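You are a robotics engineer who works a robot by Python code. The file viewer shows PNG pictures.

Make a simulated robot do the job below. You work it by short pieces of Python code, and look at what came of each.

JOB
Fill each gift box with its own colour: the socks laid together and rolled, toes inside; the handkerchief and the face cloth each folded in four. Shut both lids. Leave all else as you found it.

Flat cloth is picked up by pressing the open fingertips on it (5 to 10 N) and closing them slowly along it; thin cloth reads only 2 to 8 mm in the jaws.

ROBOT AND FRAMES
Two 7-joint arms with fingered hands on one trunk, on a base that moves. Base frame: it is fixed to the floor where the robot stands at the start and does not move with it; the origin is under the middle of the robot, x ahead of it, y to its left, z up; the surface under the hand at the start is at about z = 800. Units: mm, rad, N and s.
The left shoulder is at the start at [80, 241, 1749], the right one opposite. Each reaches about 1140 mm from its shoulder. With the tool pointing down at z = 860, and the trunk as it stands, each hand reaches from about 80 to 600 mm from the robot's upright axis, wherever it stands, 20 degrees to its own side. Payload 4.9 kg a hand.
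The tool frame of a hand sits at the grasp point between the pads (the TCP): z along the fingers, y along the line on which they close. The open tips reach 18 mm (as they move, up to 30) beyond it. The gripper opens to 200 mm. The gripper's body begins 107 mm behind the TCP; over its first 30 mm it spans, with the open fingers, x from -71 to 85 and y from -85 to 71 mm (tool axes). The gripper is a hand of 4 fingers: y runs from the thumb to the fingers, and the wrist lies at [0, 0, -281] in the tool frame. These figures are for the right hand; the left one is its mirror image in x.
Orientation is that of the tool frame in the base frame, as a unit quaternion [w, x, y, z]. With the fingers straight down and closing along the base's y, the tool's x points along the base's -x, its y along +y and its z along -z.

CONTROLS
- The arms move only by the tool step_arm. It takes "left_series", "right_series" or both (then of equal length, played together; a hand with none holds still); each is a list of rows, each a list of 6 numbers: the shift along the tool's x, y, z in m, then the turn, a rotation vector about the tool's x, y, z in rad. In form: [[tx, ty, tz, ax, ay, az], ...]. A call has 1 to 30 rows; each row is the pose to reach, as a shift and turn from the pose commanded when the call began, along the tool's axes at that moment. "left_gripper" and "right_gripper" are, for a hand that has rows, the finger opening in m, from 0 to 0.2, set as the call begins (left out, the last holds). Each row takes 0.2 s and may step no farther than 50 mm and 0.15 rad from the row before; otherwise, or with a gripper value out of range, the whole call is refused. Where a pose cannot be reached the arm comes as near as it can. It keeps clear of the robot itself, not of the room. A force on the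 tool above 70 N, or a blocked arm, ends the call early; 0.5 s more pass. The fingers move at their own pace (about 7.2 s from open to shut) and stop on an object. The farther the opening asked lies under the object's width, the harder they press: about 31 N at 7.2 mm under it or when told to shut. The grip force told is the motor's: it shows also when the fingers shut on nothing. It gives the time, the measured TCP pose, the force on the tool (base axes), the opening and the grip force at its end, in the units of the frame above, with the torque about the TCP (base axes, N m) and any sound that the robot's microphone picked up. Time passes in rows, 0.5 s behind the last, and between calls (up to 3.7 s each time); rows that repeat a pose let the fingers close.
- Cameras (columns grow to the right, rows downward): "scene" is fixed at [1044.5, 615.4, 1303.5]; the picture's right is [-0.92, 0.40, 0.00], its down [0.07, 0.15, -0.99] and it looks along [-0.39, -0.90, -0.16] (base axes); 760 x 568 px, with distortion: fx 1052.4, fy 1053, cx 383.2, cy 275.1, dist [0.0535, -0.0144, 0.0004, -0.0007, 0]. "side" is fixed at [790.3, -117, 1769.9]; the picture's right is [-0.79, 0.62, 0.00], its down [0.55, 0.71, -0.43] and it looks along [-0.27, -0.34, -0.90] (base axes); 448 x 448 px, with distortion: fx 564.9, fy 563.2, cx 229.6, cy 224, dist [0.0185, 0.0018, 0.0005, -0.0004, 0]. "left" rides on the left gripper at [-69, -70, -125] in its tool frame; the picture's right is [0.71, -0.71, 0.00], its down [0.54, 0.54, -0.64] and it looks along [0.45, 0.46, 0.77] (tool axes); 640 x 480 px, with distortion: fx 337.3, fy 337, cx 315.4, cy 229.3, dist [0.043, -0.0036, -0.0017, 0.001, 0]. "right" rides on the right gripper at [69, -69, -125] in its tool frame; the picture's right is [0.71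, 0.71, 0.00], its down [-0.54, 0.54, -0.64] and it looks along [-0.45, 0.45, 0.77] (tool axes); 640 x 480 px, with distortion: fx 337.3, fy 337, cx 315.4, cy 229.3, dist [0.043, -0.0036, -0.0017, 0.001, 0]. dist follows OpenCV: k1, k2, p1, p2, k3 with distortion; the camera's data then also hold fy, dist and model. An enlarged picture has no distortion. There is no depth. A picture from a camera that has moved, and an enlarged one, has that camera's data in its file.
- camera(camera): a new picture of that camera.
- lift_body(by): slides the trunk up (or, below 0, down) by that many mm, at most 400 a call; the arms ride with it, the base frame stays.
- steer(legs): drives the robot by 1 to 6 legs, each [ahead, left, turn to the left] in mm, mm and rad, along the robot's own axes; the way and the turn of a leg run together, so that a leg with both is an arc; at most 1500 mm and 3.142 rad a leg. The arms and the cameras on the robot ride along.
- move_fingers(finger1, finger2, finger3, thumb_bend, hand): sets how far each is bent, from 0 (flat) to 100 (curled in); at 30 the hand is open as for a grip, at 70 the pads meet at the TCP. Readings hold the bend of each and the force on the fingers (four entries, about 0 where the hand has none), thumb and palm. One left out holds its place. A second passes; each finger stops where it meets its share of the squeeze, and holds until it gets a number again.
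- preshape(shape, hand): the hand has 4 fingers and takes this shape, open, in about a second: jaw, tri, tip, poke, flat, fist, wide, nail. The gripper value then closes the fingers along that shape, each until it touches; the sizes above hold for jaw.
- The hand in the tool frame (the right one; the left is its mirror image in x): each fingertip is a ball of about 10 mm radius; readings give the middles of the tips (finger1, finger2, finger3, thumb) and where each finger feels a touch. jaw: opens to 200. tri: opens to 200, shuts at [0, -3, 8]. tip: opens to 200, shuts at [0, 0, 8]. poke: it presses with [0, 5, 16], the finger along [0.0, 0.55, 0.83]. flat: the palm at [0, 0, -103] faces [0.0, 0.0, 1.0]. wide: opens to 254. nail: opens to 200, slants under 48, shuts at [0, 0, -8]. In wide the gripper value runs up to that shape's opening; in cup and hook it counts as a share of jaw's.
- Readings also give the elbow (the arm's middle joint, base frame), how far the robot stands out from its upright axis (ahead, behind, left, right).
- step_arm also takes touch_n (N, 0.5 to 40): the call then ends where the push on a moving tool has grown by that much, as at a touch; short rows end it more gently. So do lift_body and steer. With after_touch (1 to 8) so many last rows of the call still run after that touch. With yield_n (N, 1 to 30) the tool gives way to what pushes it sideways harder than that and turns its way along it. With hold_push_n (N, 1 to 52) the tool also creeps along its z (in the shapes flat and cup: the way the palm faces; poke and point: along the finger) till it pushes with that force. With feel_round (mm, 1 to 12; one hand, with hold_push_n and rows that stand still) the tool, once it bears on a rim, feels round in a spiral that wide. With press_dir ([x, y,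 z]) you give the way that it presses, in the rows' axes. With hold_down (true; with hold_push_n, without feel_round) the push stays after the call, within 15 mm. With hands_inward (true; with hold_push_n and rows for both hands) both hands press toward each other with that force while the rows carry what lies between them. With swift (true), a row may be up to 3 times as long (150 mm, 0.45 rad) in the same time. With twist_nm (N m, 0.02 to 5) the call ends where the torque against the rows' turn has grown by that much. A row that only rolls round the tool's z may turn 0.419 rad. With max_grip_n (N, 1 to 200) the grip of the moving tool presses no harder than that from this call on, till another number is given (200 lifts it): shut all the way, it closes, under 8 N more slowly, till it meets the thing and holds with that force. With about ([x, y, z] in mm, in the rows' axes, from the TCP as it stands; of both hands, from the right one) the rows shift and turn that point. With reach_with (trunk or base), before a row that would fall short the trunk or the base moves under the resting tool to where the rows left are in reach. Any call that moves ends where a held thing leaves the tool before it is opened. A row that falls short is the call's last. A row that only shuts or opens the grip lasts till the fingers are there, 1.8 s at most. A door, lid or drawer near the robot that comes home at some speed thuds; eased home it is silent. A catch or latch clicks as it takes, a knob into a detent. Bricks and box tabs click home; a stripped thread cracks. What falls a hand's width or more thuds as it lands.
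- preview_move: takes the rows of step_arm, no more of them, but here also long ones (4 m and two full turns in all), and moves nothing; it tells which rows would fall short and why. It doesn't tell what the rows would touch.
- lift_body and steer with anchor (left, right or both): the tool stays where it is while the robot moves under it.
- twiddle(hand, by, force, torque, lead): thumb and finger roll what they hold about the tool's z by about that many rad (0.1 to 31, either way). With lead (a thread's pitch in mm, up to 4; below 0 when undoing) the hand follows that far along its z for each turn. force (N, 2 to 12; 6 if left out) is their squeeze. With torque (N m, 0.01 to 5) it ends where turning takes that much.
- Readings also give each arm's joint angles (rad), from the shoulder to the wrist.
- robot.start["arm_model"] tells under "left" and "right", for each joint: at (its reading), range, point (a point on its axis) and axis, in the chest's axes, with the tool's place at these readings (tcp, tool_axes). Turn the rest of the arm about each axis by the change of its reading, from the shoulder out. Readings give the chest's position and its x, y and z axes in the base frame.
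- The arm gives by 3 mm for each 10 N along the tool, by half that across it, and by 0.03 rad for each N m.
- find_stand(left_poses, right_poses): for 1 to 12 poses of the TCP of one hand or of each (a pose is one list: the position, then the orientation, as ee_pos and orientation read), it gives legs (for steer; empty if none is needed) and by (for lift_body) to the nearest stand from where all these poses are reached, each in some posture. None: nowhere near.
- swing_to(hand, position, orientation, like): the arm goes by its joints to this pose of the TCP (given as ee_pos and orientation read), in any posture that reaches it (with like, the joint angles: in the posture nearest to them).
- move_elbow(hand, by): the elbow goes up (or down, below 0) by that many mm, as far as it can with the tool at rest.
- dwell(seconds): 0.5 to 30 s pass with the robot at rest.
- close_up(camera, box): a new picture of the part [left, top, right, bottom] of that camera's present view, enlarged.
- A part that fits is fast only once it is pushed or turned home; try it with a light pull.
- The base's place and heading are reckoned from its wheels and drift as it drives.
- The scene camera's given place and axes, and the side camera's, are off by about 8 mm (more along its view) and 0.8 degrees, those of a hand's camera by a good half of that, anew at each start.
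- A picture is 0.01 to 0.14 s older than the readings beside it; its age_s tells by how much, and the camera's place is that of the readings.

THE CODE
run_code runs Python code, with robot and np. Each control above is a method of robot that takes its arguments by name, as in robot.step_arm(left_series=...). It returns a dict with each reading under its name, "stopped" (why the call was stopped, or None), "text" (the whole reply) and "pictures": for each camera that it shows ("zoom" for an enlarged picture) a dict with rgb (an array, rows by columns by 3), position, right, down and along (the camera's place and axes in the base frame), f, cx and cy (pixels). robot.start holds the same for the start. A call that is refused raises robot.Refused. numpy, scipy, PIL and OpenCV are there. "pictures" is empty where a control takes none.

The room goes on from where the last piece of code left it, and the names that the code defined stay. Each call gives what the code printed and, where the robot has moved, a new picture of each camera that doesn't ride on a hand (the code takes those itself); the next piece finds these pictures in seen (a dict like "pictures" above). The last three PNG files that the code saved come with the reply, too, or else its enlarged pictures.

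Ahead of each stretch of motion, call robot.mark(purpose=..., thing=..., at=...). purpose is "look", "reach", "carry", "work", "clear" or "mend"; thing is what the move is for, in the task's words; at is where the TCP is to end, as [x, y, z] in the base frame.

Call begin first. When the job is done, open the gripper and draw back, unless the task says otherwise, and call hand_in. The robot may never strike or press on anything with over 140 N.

Request:
begin()

```text
The code runs in /workdir/runs/start0.
time_s: 0.0
left_ee_pos: [578.6, -104.9, 1204.0]
left_orientation: [0.0, 0.0, 1.0, 0.0]
left_wrist_force: [0.0, 0.0, 0.0]
left_torque: [0.0, 0.0, 0.0]
left_grip_width: 199.8
left_finger_force: 0.0
left_shape: jaw
left_bend: [30.0, 30.0, 30.0, 30.0]
left_finger forces: [0.0, 0.1, 0.0, 0.0, 0.0, 0.0]
left_fingertips: [[-110.6, -0.2, 7.5], [-0.9, 110.3, 7.6], [109.8, -0.6, 7.8], [-0.3, -109.0, 8.2]]
left_joint angles: [-1.452, 0.859, 1.435, 1.609, -0.855, -1.696, 1.511]
left_elbow: [161.0, -94.0, 1461.0]
right_ee_pos: [391.9, -438.5, 1143.2]
right_orientation: [-0.001, 0.001, 1.0, 0.001]
right_wrist_force: [0.0, 0.0, 0.0]
right_torque: [0.0, 0.0, 0.0]
right_grip_width: 199.8
right_finger_force: 0.1
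right_shape: jaw
right_bend: [30.0, 30.0, 30.0, 30.0]
right_finger forces: [0.0, 0.1, 0.1, 0.1, 0.1, 0.0]
right_fingertips: [[108.6, -0.1, 7.9], [0.4, 109.4, 7.8], [-109.2, 0.4, 7.9], [-0.5, -109.8, 7.4]]
right_joint angles: [-1.033, -0.656, 1.089, 2.138, 0.583, -1.759, -1.401]
right_elbow: [-21.0, -481.0, 1382.9]
trunk travel left (down, up): [-766.0, 74.0]
robot x, y, heading: [4.0, 0.7, 0.003]
stands out: [700.0, 300.0, 330.0, 570.0]
chest position: [4.0, -5.1, 1748.5]
chest axes: [[1.0, 0.0, -0.0023], [0.0, 1.0, 0.0029], [0.0023, -0.0029, 1.0]]
at 0 s; pictures: scene, side
```

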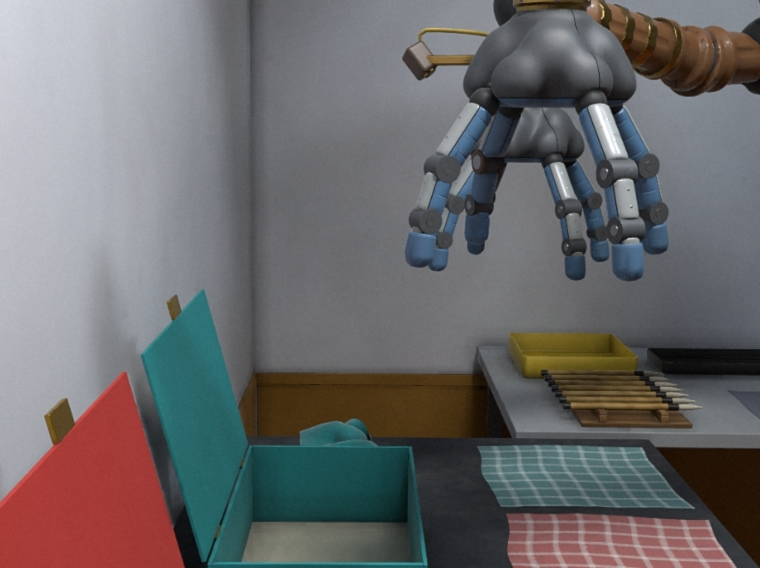

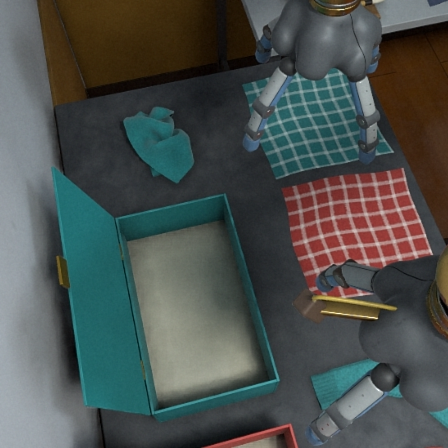

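```python
from PIL import Image
import cv2, json
print(robot.start.keys())
for c in ['left','right']:
    r=robot.camera(camera=c)
    p=r['pictures'][c]
    print({k:v for k,v in p.items() if k!='rgb'})
    Image.fromarray(p['rgb']).resize((1280,960),Image.LANCZOS).save(f'{c}.png')
print(robot.start['arm_model'])
print(robot.start['text'])
```

```text
dict_keys(['stopped', 'text', 'time_s', 'left_ee_pos', 'left_orientation', 'left_wrist_force', 'left_torque', 'left_grip_width', 'left_finger_force', 'left_shape', 'left_bend', 'left_finger forces', 'left_fingertips', 'left_joint angles', 'left_elbow', 'right_ee_pos', 'right_orientation', 'right_wrist_force', 'right_torque', 'right_grip_width', 'right_finger_force', 'right_shape', 'right_bend', 'right_finger forces', 'right_fingertips', 'right_joint angles', 'right_elbow', 'trunk travel left (down, up)', 'robot x, y, heading', 'stands out', 'chest position', 'chest axes', 'pictures', 'arm_model'])
{'position': array([ 648.1, -174.3, 1329.1]), 'right': array([-7.063e-01, -7.079e-01,  7.000e-04]), 'down': array([-0.5411,  0.5404,  0.6443]), 'along': array([-0.4565,  0.4547, -0.7648]), 'f': 337.3, 'cx': 315.4, 'cy': 229.3, 'fy': 337.0, 'dist': array([ 0.043 , -0.0036, -0.0017,  0.001 ,  0.    ]), 'model': 'radial', 'age_s': 0.103}
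{'position': array([ 322.6, -508.3, 1268.5]), 'right': array([-0.7068,  0.7074,  0.0046]), 'down': array([0.5445, 0.5399, 0.6419]), 'along': array([ 0.4516,  0.4563, -0.7667]), 'f': 337.3, 'cx': 315.4, 'cy': 229.3, 'fy': 337.0, 'dist': array([ 0.043 , -0.0036, -0.0017,  0.001 ,  0.    ]), 'model': 'radial', 'age_s': 0.078}
{'left': {'at': [-1.45211, 0.8587, 1.43518, 1.60954, -0.85521, -1.69646, 1.51163], 'range': [[-1.8675, 1.8675], [-1.15192, 2.16421], [-2.56563, 2.56563], [0.03491, 2.56563], [-2.86234, 2.86234], [-2.00713, 2.00713], [-3.00197, 3.00197]], 'point': [[75.7, 246.3, 109.9], [76.0, 246.0, -0.4], [88.2, 144.9, -87.7], [157.9, -89.8, -287.2], [294.0, -113.1, -296.8], [571.8, -96.5, -260.4], [572.2, -96.9, -330.4]], 'axis': [[-0.0023, 0.0029, 1.0], [-0.993, -0.1183, -0.0019], [-0.0911, 0.7536, 0.651], [-0.0593, -0.6567, 0.7519], [-0.9898, -0.059, -0.1297], [0.0589, -0.9983, 0.0053], [-0.0046, 0.005, 1.0]], 'slides': [False, False, False, False, False, False, False], 'tcp': [573.1, -98.0, -541.1], 'tool_axes': [[-1.0, 0.0002, -0.0046], [0.0002, 1.0, -0.005], [0.0046, -0.005, -1.0]]}, 'right': {'at': [-1.03254, -0.65659, 1.08978, 2.1382, 0.58277, -1.75947, -1.40132], 'range': [[-1.8675, 1.8675], [-1.15192, 2.16421], [-2.56563, 2.56563], [0.03491, 2.56563], [-2.86234, 2.86234], [-2.00713, 2.00713], [-3.00197, 3.00197]], 'point': [[75.7, -235.6, 111.3], [76.0, -235.9, 1.0], [34.3, -306.5, -105.1], [-23.8, -477.1, -364.4], [114.3, -476.9, -373.3], [386.1, -430.8, -320.2], [386.2, -431.0, -390.2]], 'axis': [[0.0023, -0.0029, -1.0], [0.8586, -0.5126, 0.0034], [-0.3111, -0.5264, -0.7913], [0.0361, -0.8385, 0.5437], [0.9681, 0.1644, 0.1892], [0.1666, -0.986, 0.004], [0.0023, -0.0037, -1.0]], 'slides': [False, False, False, False, False, False, False], 'tcp': [386.7, -431.8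, -600.9], 'tool_axes': [[-1.0, 0.0021, -0.0023], [0.0021, 1.0, -0.0037], [0.0023, -0.0037, -1.0]]}}
time_s: 0.0
left_ee_pos: [578.6, -104.9, 1204.0]
left_orientation: [0.0, 0.0, 1.0, 0.0]
left_wrist_force: [0.0, 0.0, 0.0]
left_torque: [0.0, 0.0, 0.0]
left_grip_width: 199.8
left_finger_force: 0.0
left_shape: jaw
left_bend: [30.0, 30.0, 30.0, 30.0]
left_finger forces: [0.0, 0.1, 0.0, 0.0, 0.0, 0.0]
left_fingertips: [[-110.6, -0.2, 7.5], [-0.9, 110.3, 7.6], [109.8, -0.6, 7.8], [-0.3, -109.0, 8.2]]
left_joint angles: [-1.452, 0.859, 1.435, 1.609, -0.855, -1.696, 1.511]
left_elbow: [161.0, -94.0, 1461.0]
right_ee_pos: [391.9, -438.5, 1143.2]
right_orientation: [-0.001, 0.001, 1.0, 0.001]
right_wrist_force: [0.0, 0.0, 0.0]
right_torque: [0.0, 0.0, 0.0]
right_grip_width: 199.8
right_finger_force: 0.1
right_shape: jaw
right_bend: [30.0, 30.0, 30.0, 30.0]
right_finger forces: [0.0, 0.1, 0.1, 0.1, 0.1, 0.0]
right_fingertips: [[108.6, -0.1, 7.9], [0.4, 109.4, 7.8], [-109.2, 0.4, 7.9], [-0.5, -109.8, 7.4]]
right_joint angles: [-1.033, -0.656, 1.089, 2.138, 0.583, -1.759, -1.401]
right_elbow: [-21.0, -481.0, 1382.9]
trunk travel left (down, up): [-766.0, 74.0]
robot x, y, heading: [4.0, 0.7, 0.003]
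stands out: [700.0, 300.0, 330.0, 570.0]
chest position: [4.0, -5.1, 1748.5]
chest axes: [[1.0, 0.0, -0.0023], [0.0, 1.0, 0.0029], [0.0023, -0.0029, 1.0]]
at 0 s; pictures: left.png, right.png
```

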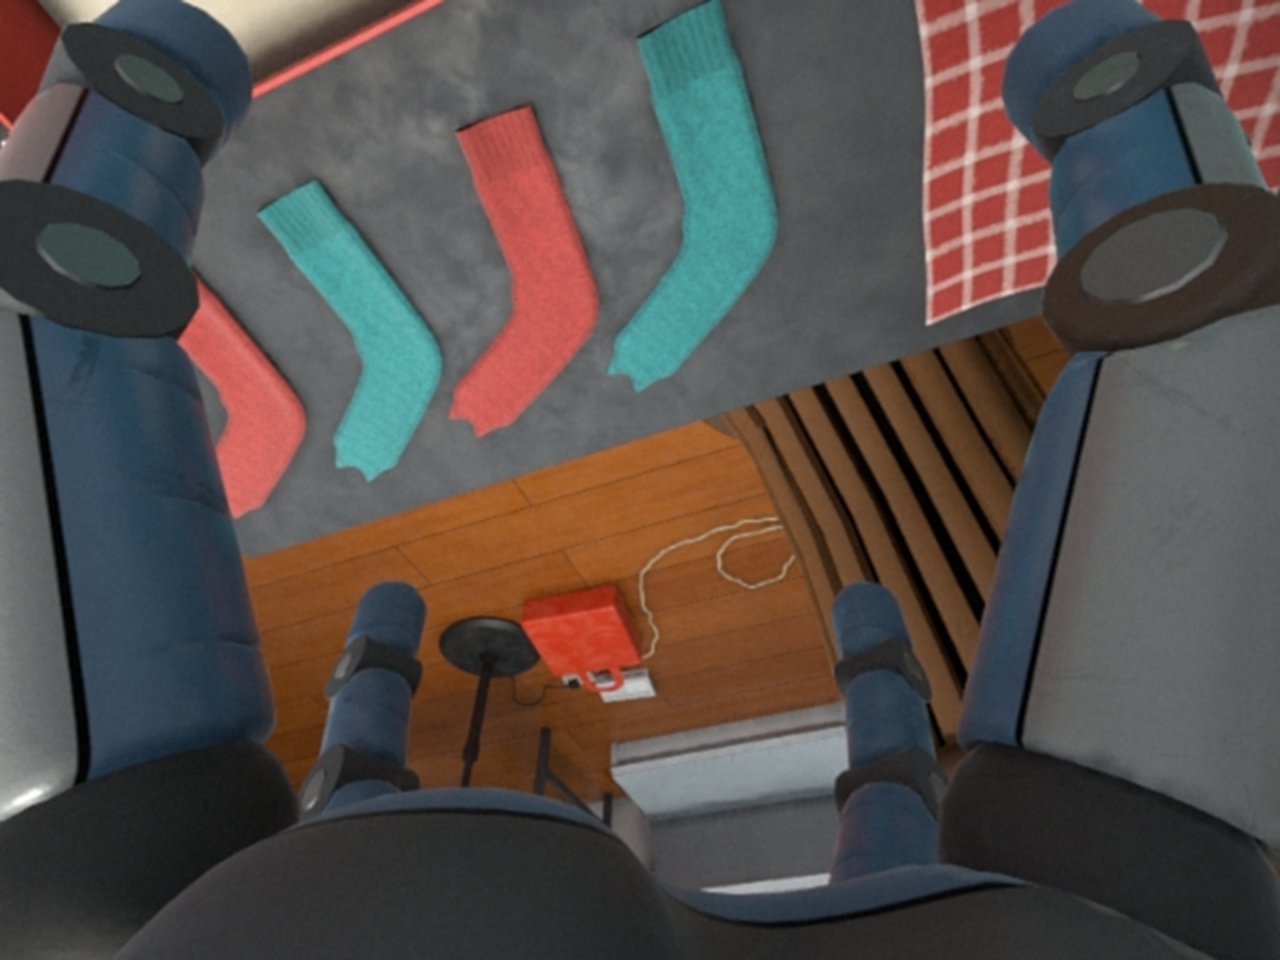

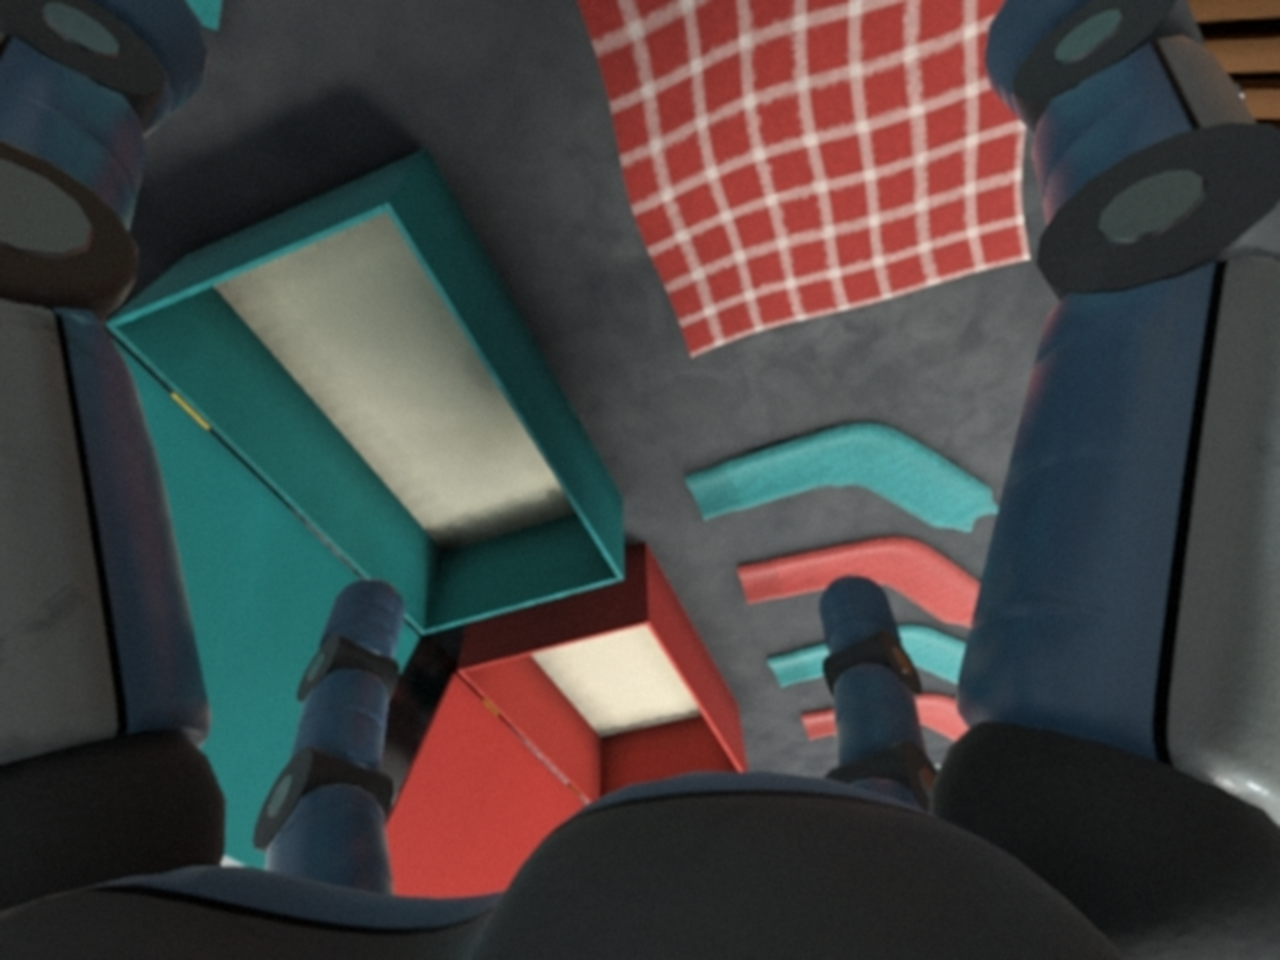

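```python
from scipy.spatial.transform import Rotation as Rot
from PIL import ImageDraw
def cam(c):
    return robot.camera(camera=c)['pictures'][c]
def Kmat(p):
    return np.array([[p['f'],0,p['cx']],[0,p.get('fy',p['f']),p['cy']],[0,0,1.]])
def dist(p):
    d=p.get('dist',None)
    return np.zeros(5) if d is None else np.array(d,float)
def Rc(p):
    M=np.array([p['right'],p['down'],p['along']],float)
    U,S,Vt=np.linalg.svd(M); return U@Vt
def proj(p,P):
    P=np.asarray(P,float).reshape(-1,3)
    X=(P-np.array(p['position']))@Rc(p).T
    z=X[:,2]; x=X[:,0]/z; y=X[:,1]/z
    k1,k2,p1,p2,k3=dist(p); r2=x*x+y*y
    f=1+k1*r2+k2*r2**2+k3*r2**3
    xd=x*f+2*p1*x*y+p2*(r2+2*x*x); yd=y*f+p1*(r2+2*y*y)+2*p2*x*y
    uv=np.stack([p['f']*xd+p['cx'],p.get('fy',p['f'])*yd+p['cy']],1)
    uv[(z<=1)|(r2>3)]=-1000
    return uv
def ray(p,uv):
    u=cv2.undistortPoints(np.array(uv,float).reshape(-1,1,2),Kmat(p),dist(p)).reshape(-1,2)
    d=np.c_[u,np.ones(len(u))]@Rc(p)
    return d/np.linalg.norm(d,axis=1)[:,None]
def back(p,uv,z=800):
    d=ray(p,uv); o=np.array(p['position'])
    return o+d*((z-o[2])/d[:,2])[:,None]
def tri(obs):
    A=np.zeros((3,3));b=np.zeros(3)
    for p,uv in obs:
        d=ray(p,uv)[0];M=np.eye(3)-np.outer(d,d);A+=M;b+=M@np.array(p['position'])
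    X=np.linalg.solve(A,b)
    res=[np.linalg.norm(np.cross(X-np.array(p['position']),ray(p,uv)[0])) for p,uv in obs]
    return X.round(1),np.round(res,1)
def ortho(p,x0,x1,y0,y1,z=800,s=1.0,grid=50,name=None):
    # picture: up = +x, left = +y
    H=int((x1-x0)*s);W=int((y1-y0)*s)
    xs=x1-(np.arange(H)+.5)/s; ys=y1-(np.arange(W)+.5)/s
    X,Y=np.meshgrid(xs,ys,indexing='ij')
    uv=proj(p,np.stack([X,Y,np.full_like(X,z)],-1)).reshape(H,W,2).astype(np.float32)
    im=cv2.remap(np.ascontiguousarray(p['rgb']),uv[...,0],uv[...,1],cv2.INTER_CUBIC)
    if grid:
        I=Image.fromarray(im).convert('RGBA');O=Image.new('RGBA',I.size,(0,0,0,0));d=ImageDraw.Draw(O)
        for x in range(int(np.ceil(x0/grid)*grid),int(x1)+1,grid):
            r=(x1-x)*s;d.line([(0,r),(W,r)],fill=(255,255,0,70));d.text((2,r-11),str(x),fill=(255,255,0,255))
        for y in range(int(np.ceil(y0/grid)*grid),int(y1)+1,grid):
            c=(y1-y)*s;d.line([(c,0),(c,H)],fill=(255,255,0,70));d.text((c+2,2),str(y),fill=(255,255,0,255))
        im=np.array(Image.alpha_composite(I,O).convert('RGB'))
    if name: Image.fromarray(im).save(name)
    return im
P0={c:cam(c) for c in ['left','right','side','scene']}
ortho(P0['left'],100,1000,-700,800,s=1,name='o_left.png')
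ortho(P0['right'],100,1000,-800,700,s=1,name='o_right.png')
ortho(P0['side'],100,1000,-1000,200,s=1,name='o_side.png')
```

```text
at 0 s; pictures: o_left.png, o_right.png, o_side.png
```

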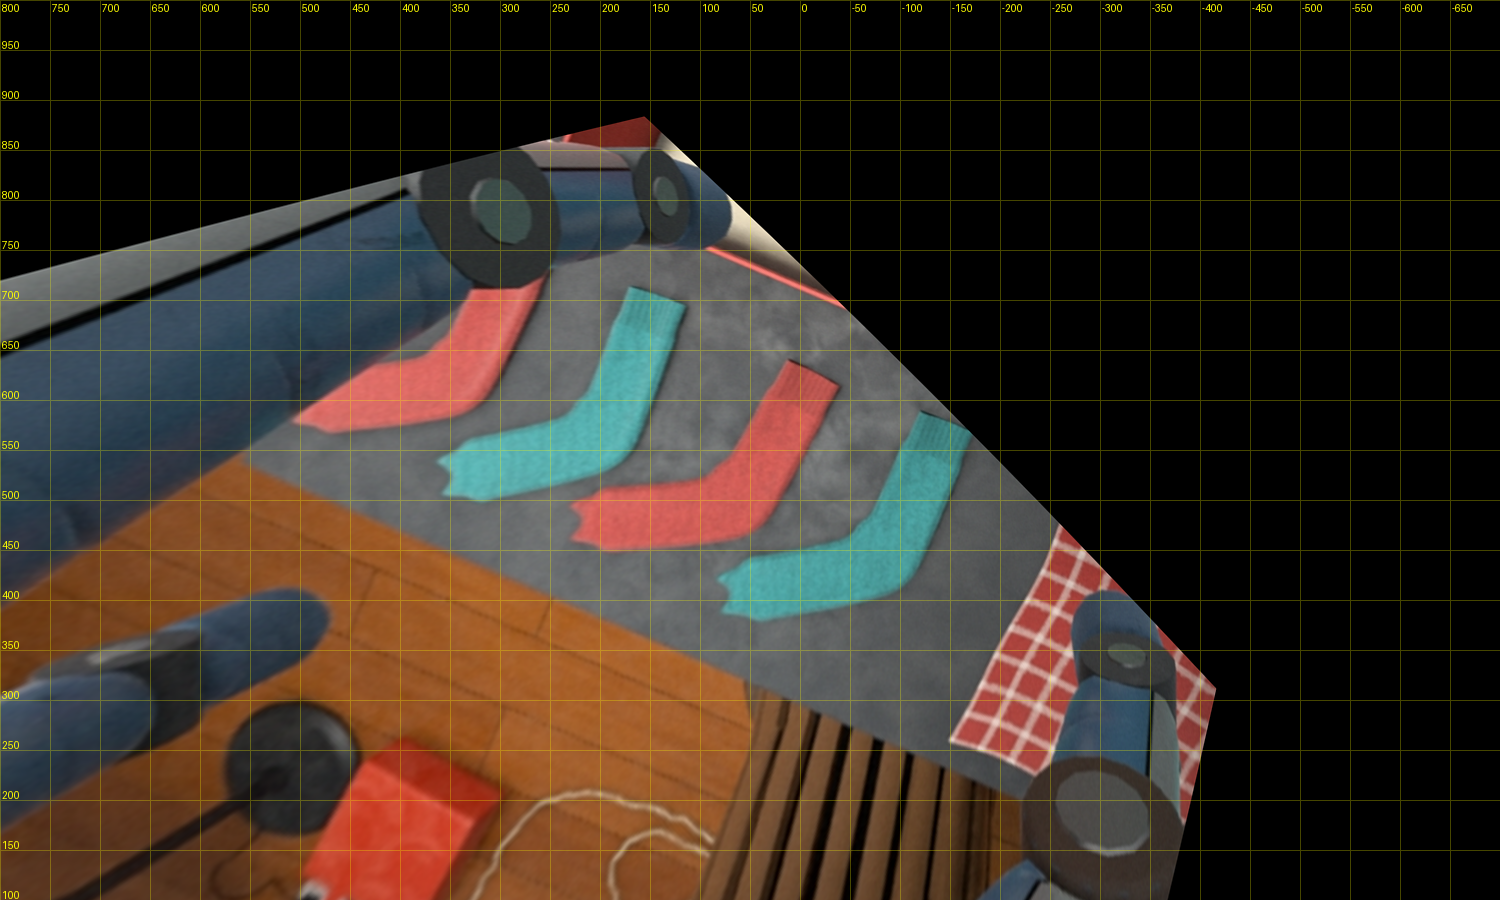

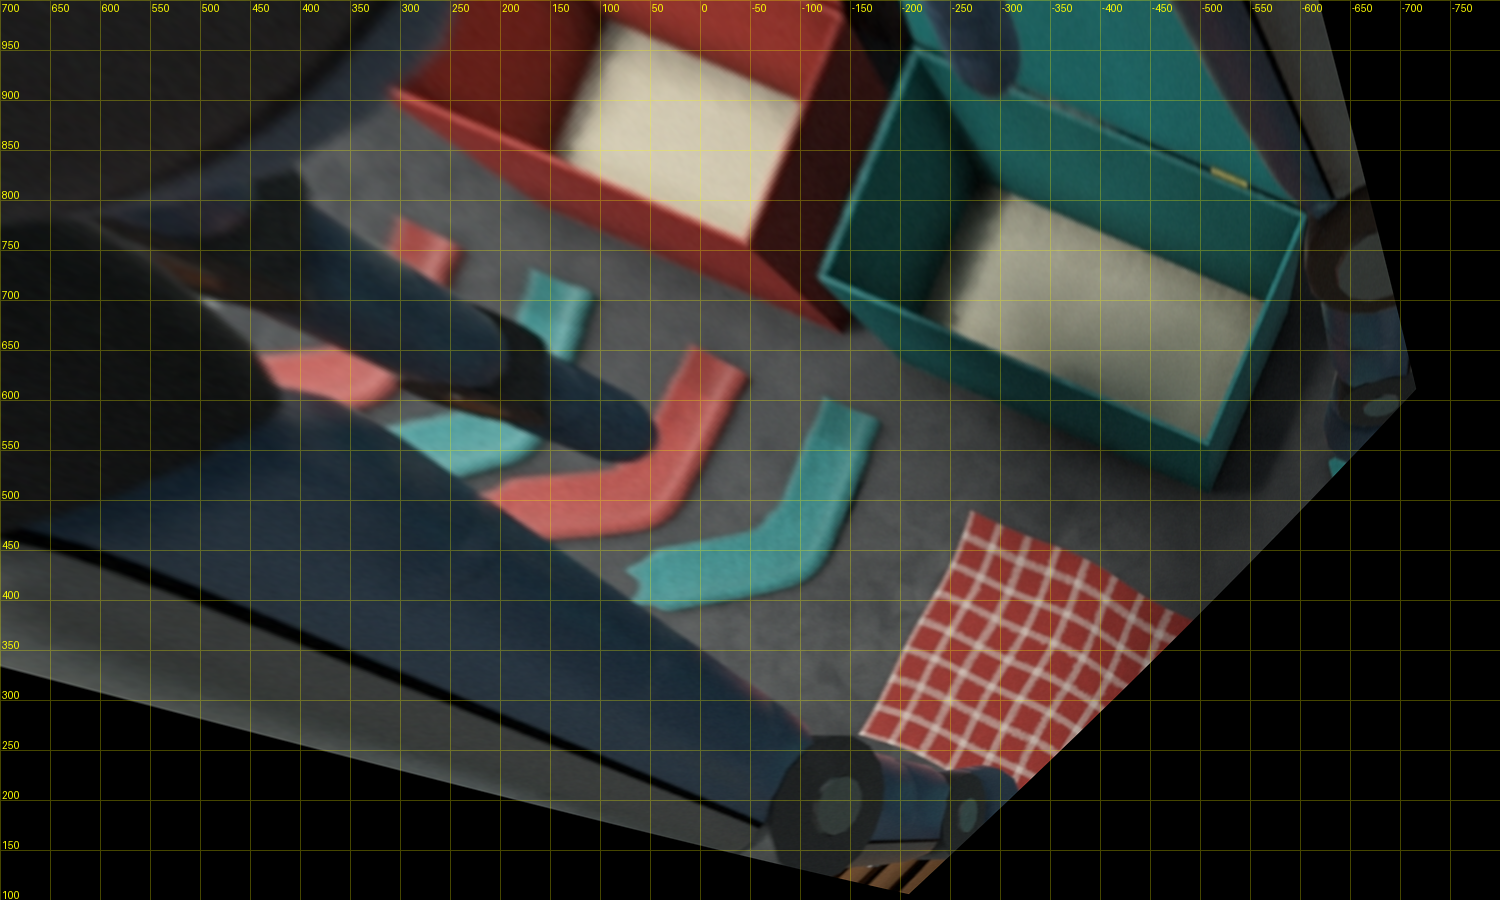

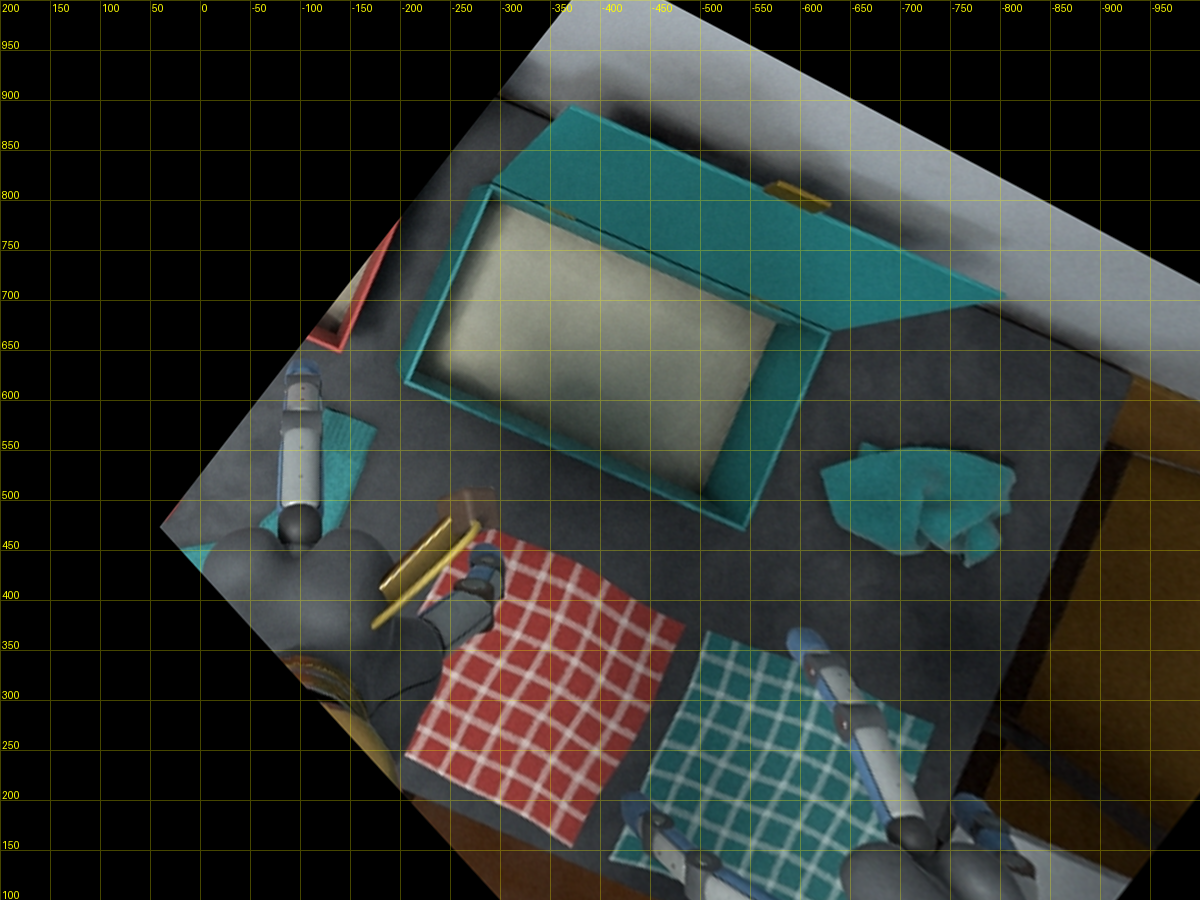

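```python
def zoom(c,box,name=None):
    p=robot.close_up(camera=c,box=list(box))['pictures']['zoom']
    if name: Image.fromarray(p['rgb']).save(name)
    return p
z1=zoom('side',[105,85,215,195],'z1.png')
z2=zoom('scene',[280,390,400,480],'z2.png')
z3=zoom('scene',[0,280,380,568],'z3.png')
print(z1['rgb'].shape,{k:v for k,v in z1.items() if k!='rgb'})
```

```text
(448, 448, 3) {'position': array([ 790.3, -117. , 1769.9]), 'right': array([-0.7881,  0.6155,  0.    ]), 'down': array([ 0.5545,  0.71  , -0.434 ]), 'along': array([-0.2671, -0.3421, -0.9009]), 'f': 2296.8, 'cx': 506.5, 'cy': 566.2, 'age_s': 0.088}
at 0 s; pictures: z1.png, z2.png, z3.png
```

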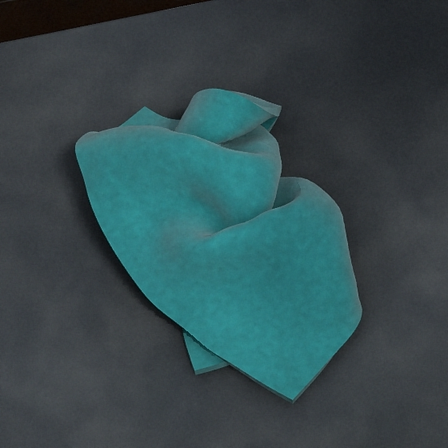

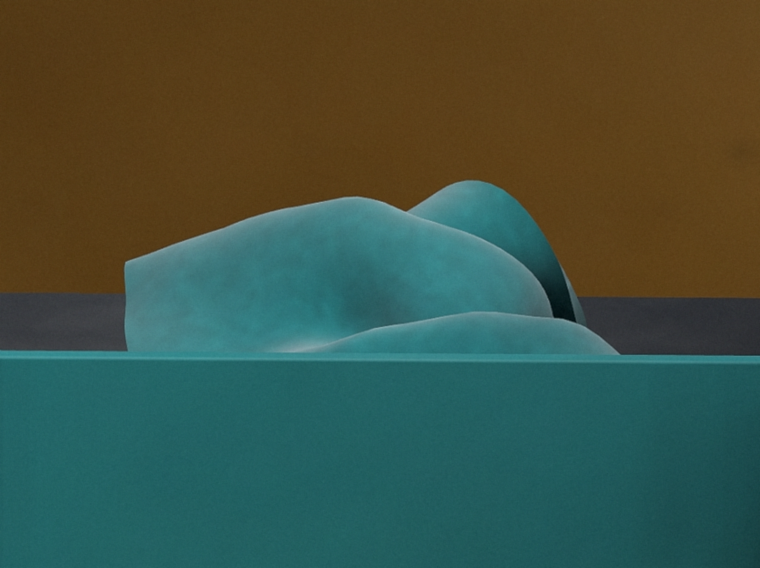

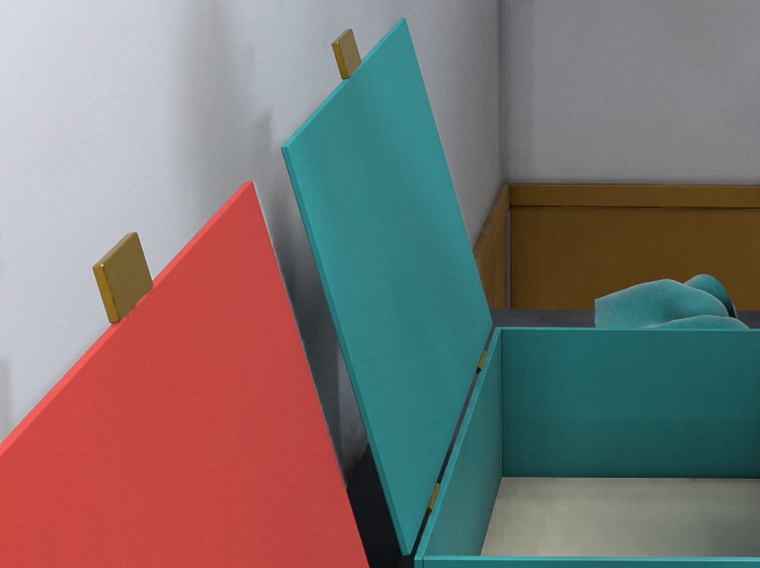

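```python
import time
z1=zoom('scene',[370,0,760,292],'z1.png')
z2=zoom('left',[220,0,420,210],'z2.png')
z3=zoom('left',[100,80,300,270],'z3.png')
```

```text
at 0 s; pictures: z1.png, z2.png, z3.png
```

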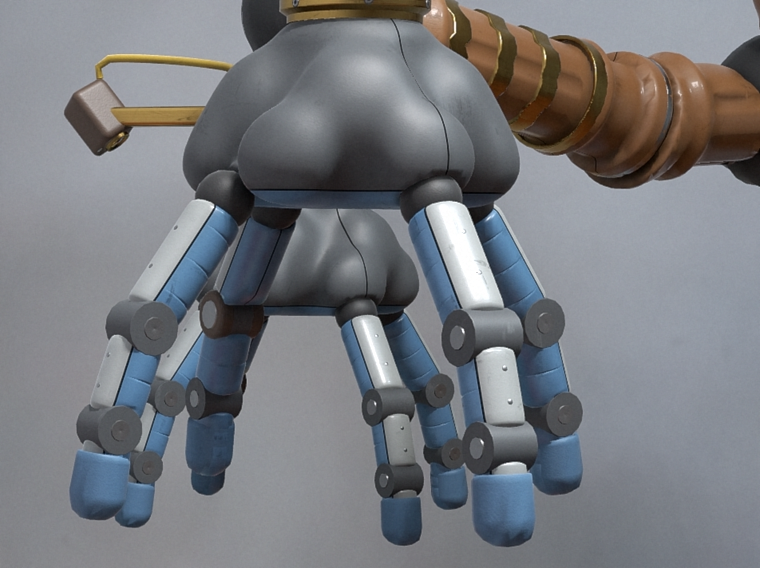

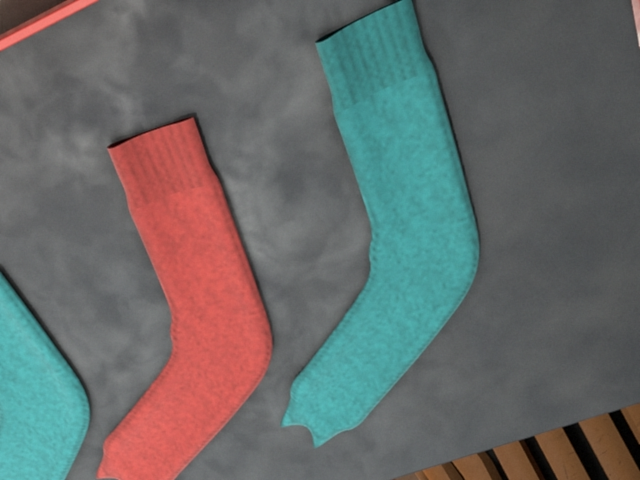

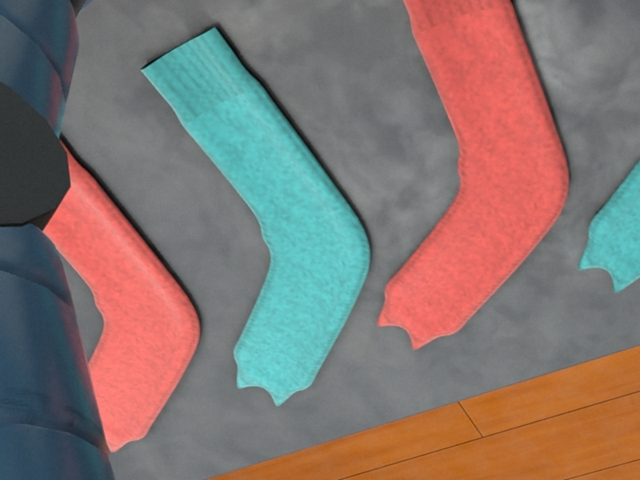

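```python
from scipy.optimize import least_squares
AM=robot.start['arm_model']
S=robot.start   # last readings
def qR(q): return Rot.from_quat([q[1],q[2],q[3],q[0]]).as_matrix()
def Rq(R):
    x,y,z,w=Rot.from_matrix(R).as_quat(); return [w,x,y,z]
def fk_chest(h,q,full=False):
    m=AM[h];R=np.eye(3);t=np.zeros(3);pts=[]
    for i in range(7):
        a=np.array(m['axis'][i]);a=a/np.linalg.norm(a);p=np.array(m['point'][i])
        pts.append(R@p+t)
        Ri=Rot.from_rotvec(a*(q[i]-m['at'][i])).as_matrix()
        t=R@(p-Ri@p)+t;R=R@Ri
    T=np.array(m['tool_axes']).T
    if full: return R@np.array(m['tcp'])+t,R@T,np.array(pts)
    return R@np.array(m['tcp'])+t,R@T
C=np.array(S['chest axes']).T
for h in ['left','right']:
    p,R=fk_chest(h,S[h+'_joint angles'])
    print(C@p+S['chest position'],(C@R).round(3))
    print(fk_chest(h,np.zeros(7),True))
# table edge
pl=P0['left']
e=back(pl,[[125,277],[350,210],[515,160]])
print(e, np.degrees(np.arctan2(e[0,0]-e[2,0],e[0,1]-e[2,1])))
ps=P0['side']
print(back(ps,[[55,107],[105,447],[255,67],[440,230]]))
```

```text
[ 575.98414869 -101.89830982 1205.83164037] [[-1.     0.001  0.003]
 [ 0.001  1.    -0.003]
 [-0.003 -0.003 -1.   ]]
(array([   78.70250369,   242.78015643, -1141.08015761]), array([[ 1.13395779e-04,  1.00001002e+00,  2.23323013e-03],
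       [ 1.00000661e+00, -8.40970902e-05, -2.82286103e-03],
       [-2.82157962e-03,  2.23253284e-03, -1.00001660e+00]]), array([[ 7.57000000e+01,  2.46300000e+02,  1.09900000e+02],
       [ 7.59394435e+01,  2.46028467e+02, -4.00221833e-01],
       [ 7.62796884e+01,  2.45622607e+02, -1.34530977e+02],
       [ 1.18436897e+02,  2.44733248e+02, -4.47523643e+02],
       [ 7.73926843e+01,  2.44344203e+02, -5.79710939e+02],
       [ 7.80472309e+01,  2.43557835e+02, -8.60374997e+02],
       [ 7.82784692e+01,  2.43305718e+02, -9.30376446e+02]]))
[ 389.54716559 -434.33259876 1145.21077532] [[-1.     0.001  0.   ]
 [ 0.001  1.     0.   ]
 [-0.     0.    -1.   ]]
(array([   78.45908596,  -239.27577518, -1139.63148244]), array([[-4.11754478e-05,  1.00000651e+00,  2.25962219e-03],
       [ 1.00000037e+00,  5.64303256e-05, -2.99913829e-03],
       [-2.99145516e-03,  2.25463215e-03, -1.00000244e+00]]), array([[  75.7       , -235.6       ,  111.3       ],
       [  75.99449074, -235.94944559,    1.00013072],
       [  76.29853327, -236.35528547, -133.09014802],
       [ 118.39701725, -237.24555245, -446.04922693],
       [  77.27265312, -237.61394963, -578.18366967],
       [  77.89550831, -238.4868183 , -858.93072691],
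       [  78.00335999, -238.62842272, -928.93085774]]))
[[ 539.595994    551.54747186  800.        ]
 [ 319.42708848   57.56059791  800.        ]
 [ 199.60670695 -213.11212786  800.        ]] 23.971284251858823
[[ 623.88476132 -929.04277041  800.        ]
 [ 902.88613702 -295.57726747  800.        ]
 [ 222.10964399 -753.79766639  800.        ]
 [ 196.7048536  -230.35311971  800.        ]]
at 0 s; pictures: none, as the robot has not moved
```

```python
TH=np.radians(-23.8)
RT=Rot.from_euler('z',TH).as_matrix()   # table axes in base
def T2B(p): return np.asarray(p,float)@RT.T
def B2T(p): return np.asarray(p,float)@RT
CAL={'left':(np.zeros(3),np.zeros(3)),'right':(np.zeros(3),np.zeros(3)),'side':(np.zeros(3),np.zeros(3)),'scene':(np.zeros(3),np.zeros(3))}
def toT(p,c):
    q=dict(p)
    for k in ['position','right','down','along']: q[k]=B2T(p[k])
    q['cam']=c; q['raw']={k:q[k].copy() for k in ['position','right','down','along']}
    return recal(q)
def recal(q,cal=None):
    dt,dr=(cal or CAL)[q['cam']]
    q=dict(q);R=Rc(q['raw'])
    q['position']=q['raw']['position']+dt@R
    R2=Rot.from_rotvec(dr).as_matrix()@R
    q['right'],q['down'],q['along']=R2
    return q
PICS=[]
def camT(c):
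    q=toT(cam(c),c);return q
def zoomT(c,box,name=None):
    return toT(zoom(c,[int(b) for b in box],name),c)
def hires(c,k=3):
    # mosaic of enlarged pictures -> one undistorted picture k times the size
    p=cam(c);H,W=p['rgb'].shape[:2]
    f=p['f']*k;cx=(p['cx']+.5)*k-.5;cy=(p['cy']+.5)*k-.5
    out=np.zeros((H*k,W*k,3),np.float32);wt=np.zeros((H*k,W*k),np.float32)
    n=k
    for i in range(n):
        for j in range(n):
            b=[max(0,j*W/n-8),max(0,i*H/n-6),min(W,(j+1)*W/n+8),min(H,(i+1)*H/n+6)]
            z=zoom(c,[int(x) for x in b]);s=f/z['f']
            M=np.array([[s,0,cx-s*z['cx']],[0,s,cy-s*z['cy']]])
            im=cv2.warpAffine(z['rgb'].astype(np.float32),M,(W*k,H*k),flags=cv2.INTER_CUBIC,borderMode=cv2.BORDER_REPLICATE)
            m=cv2.warpAffine(np.ones(z['rgb'].shape[:2],np.float32),M,(W*k,H*k))
            out+=im*m[...,None];wt+=m
    q={k_:p[k_] for k_ in ['position','right','down','along']}
    q.update(rgb=np.clip(out/np.maximum(wt,1e-3)[...,None],0,255).astype(np.uint8),f=f,cx=cx,cy=cy)
    return toT(q,c)
t=time.time()
H0={c:hires(c,3) for c in ['left','right','side']}
print(time.time()-t)
ortho(H0['left'],250,750,-150,800,s=1.6,name='o_left.png')
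ortho(H0['side'],200,1050,-700,250,s=1.4,name='o_side.png')
Image.fromarray(H0['right']['rgb']).save('r.png')
```

```text
11.90068531036377
at 0 s; pictures: o_left.png, o_side.png, r.png
```

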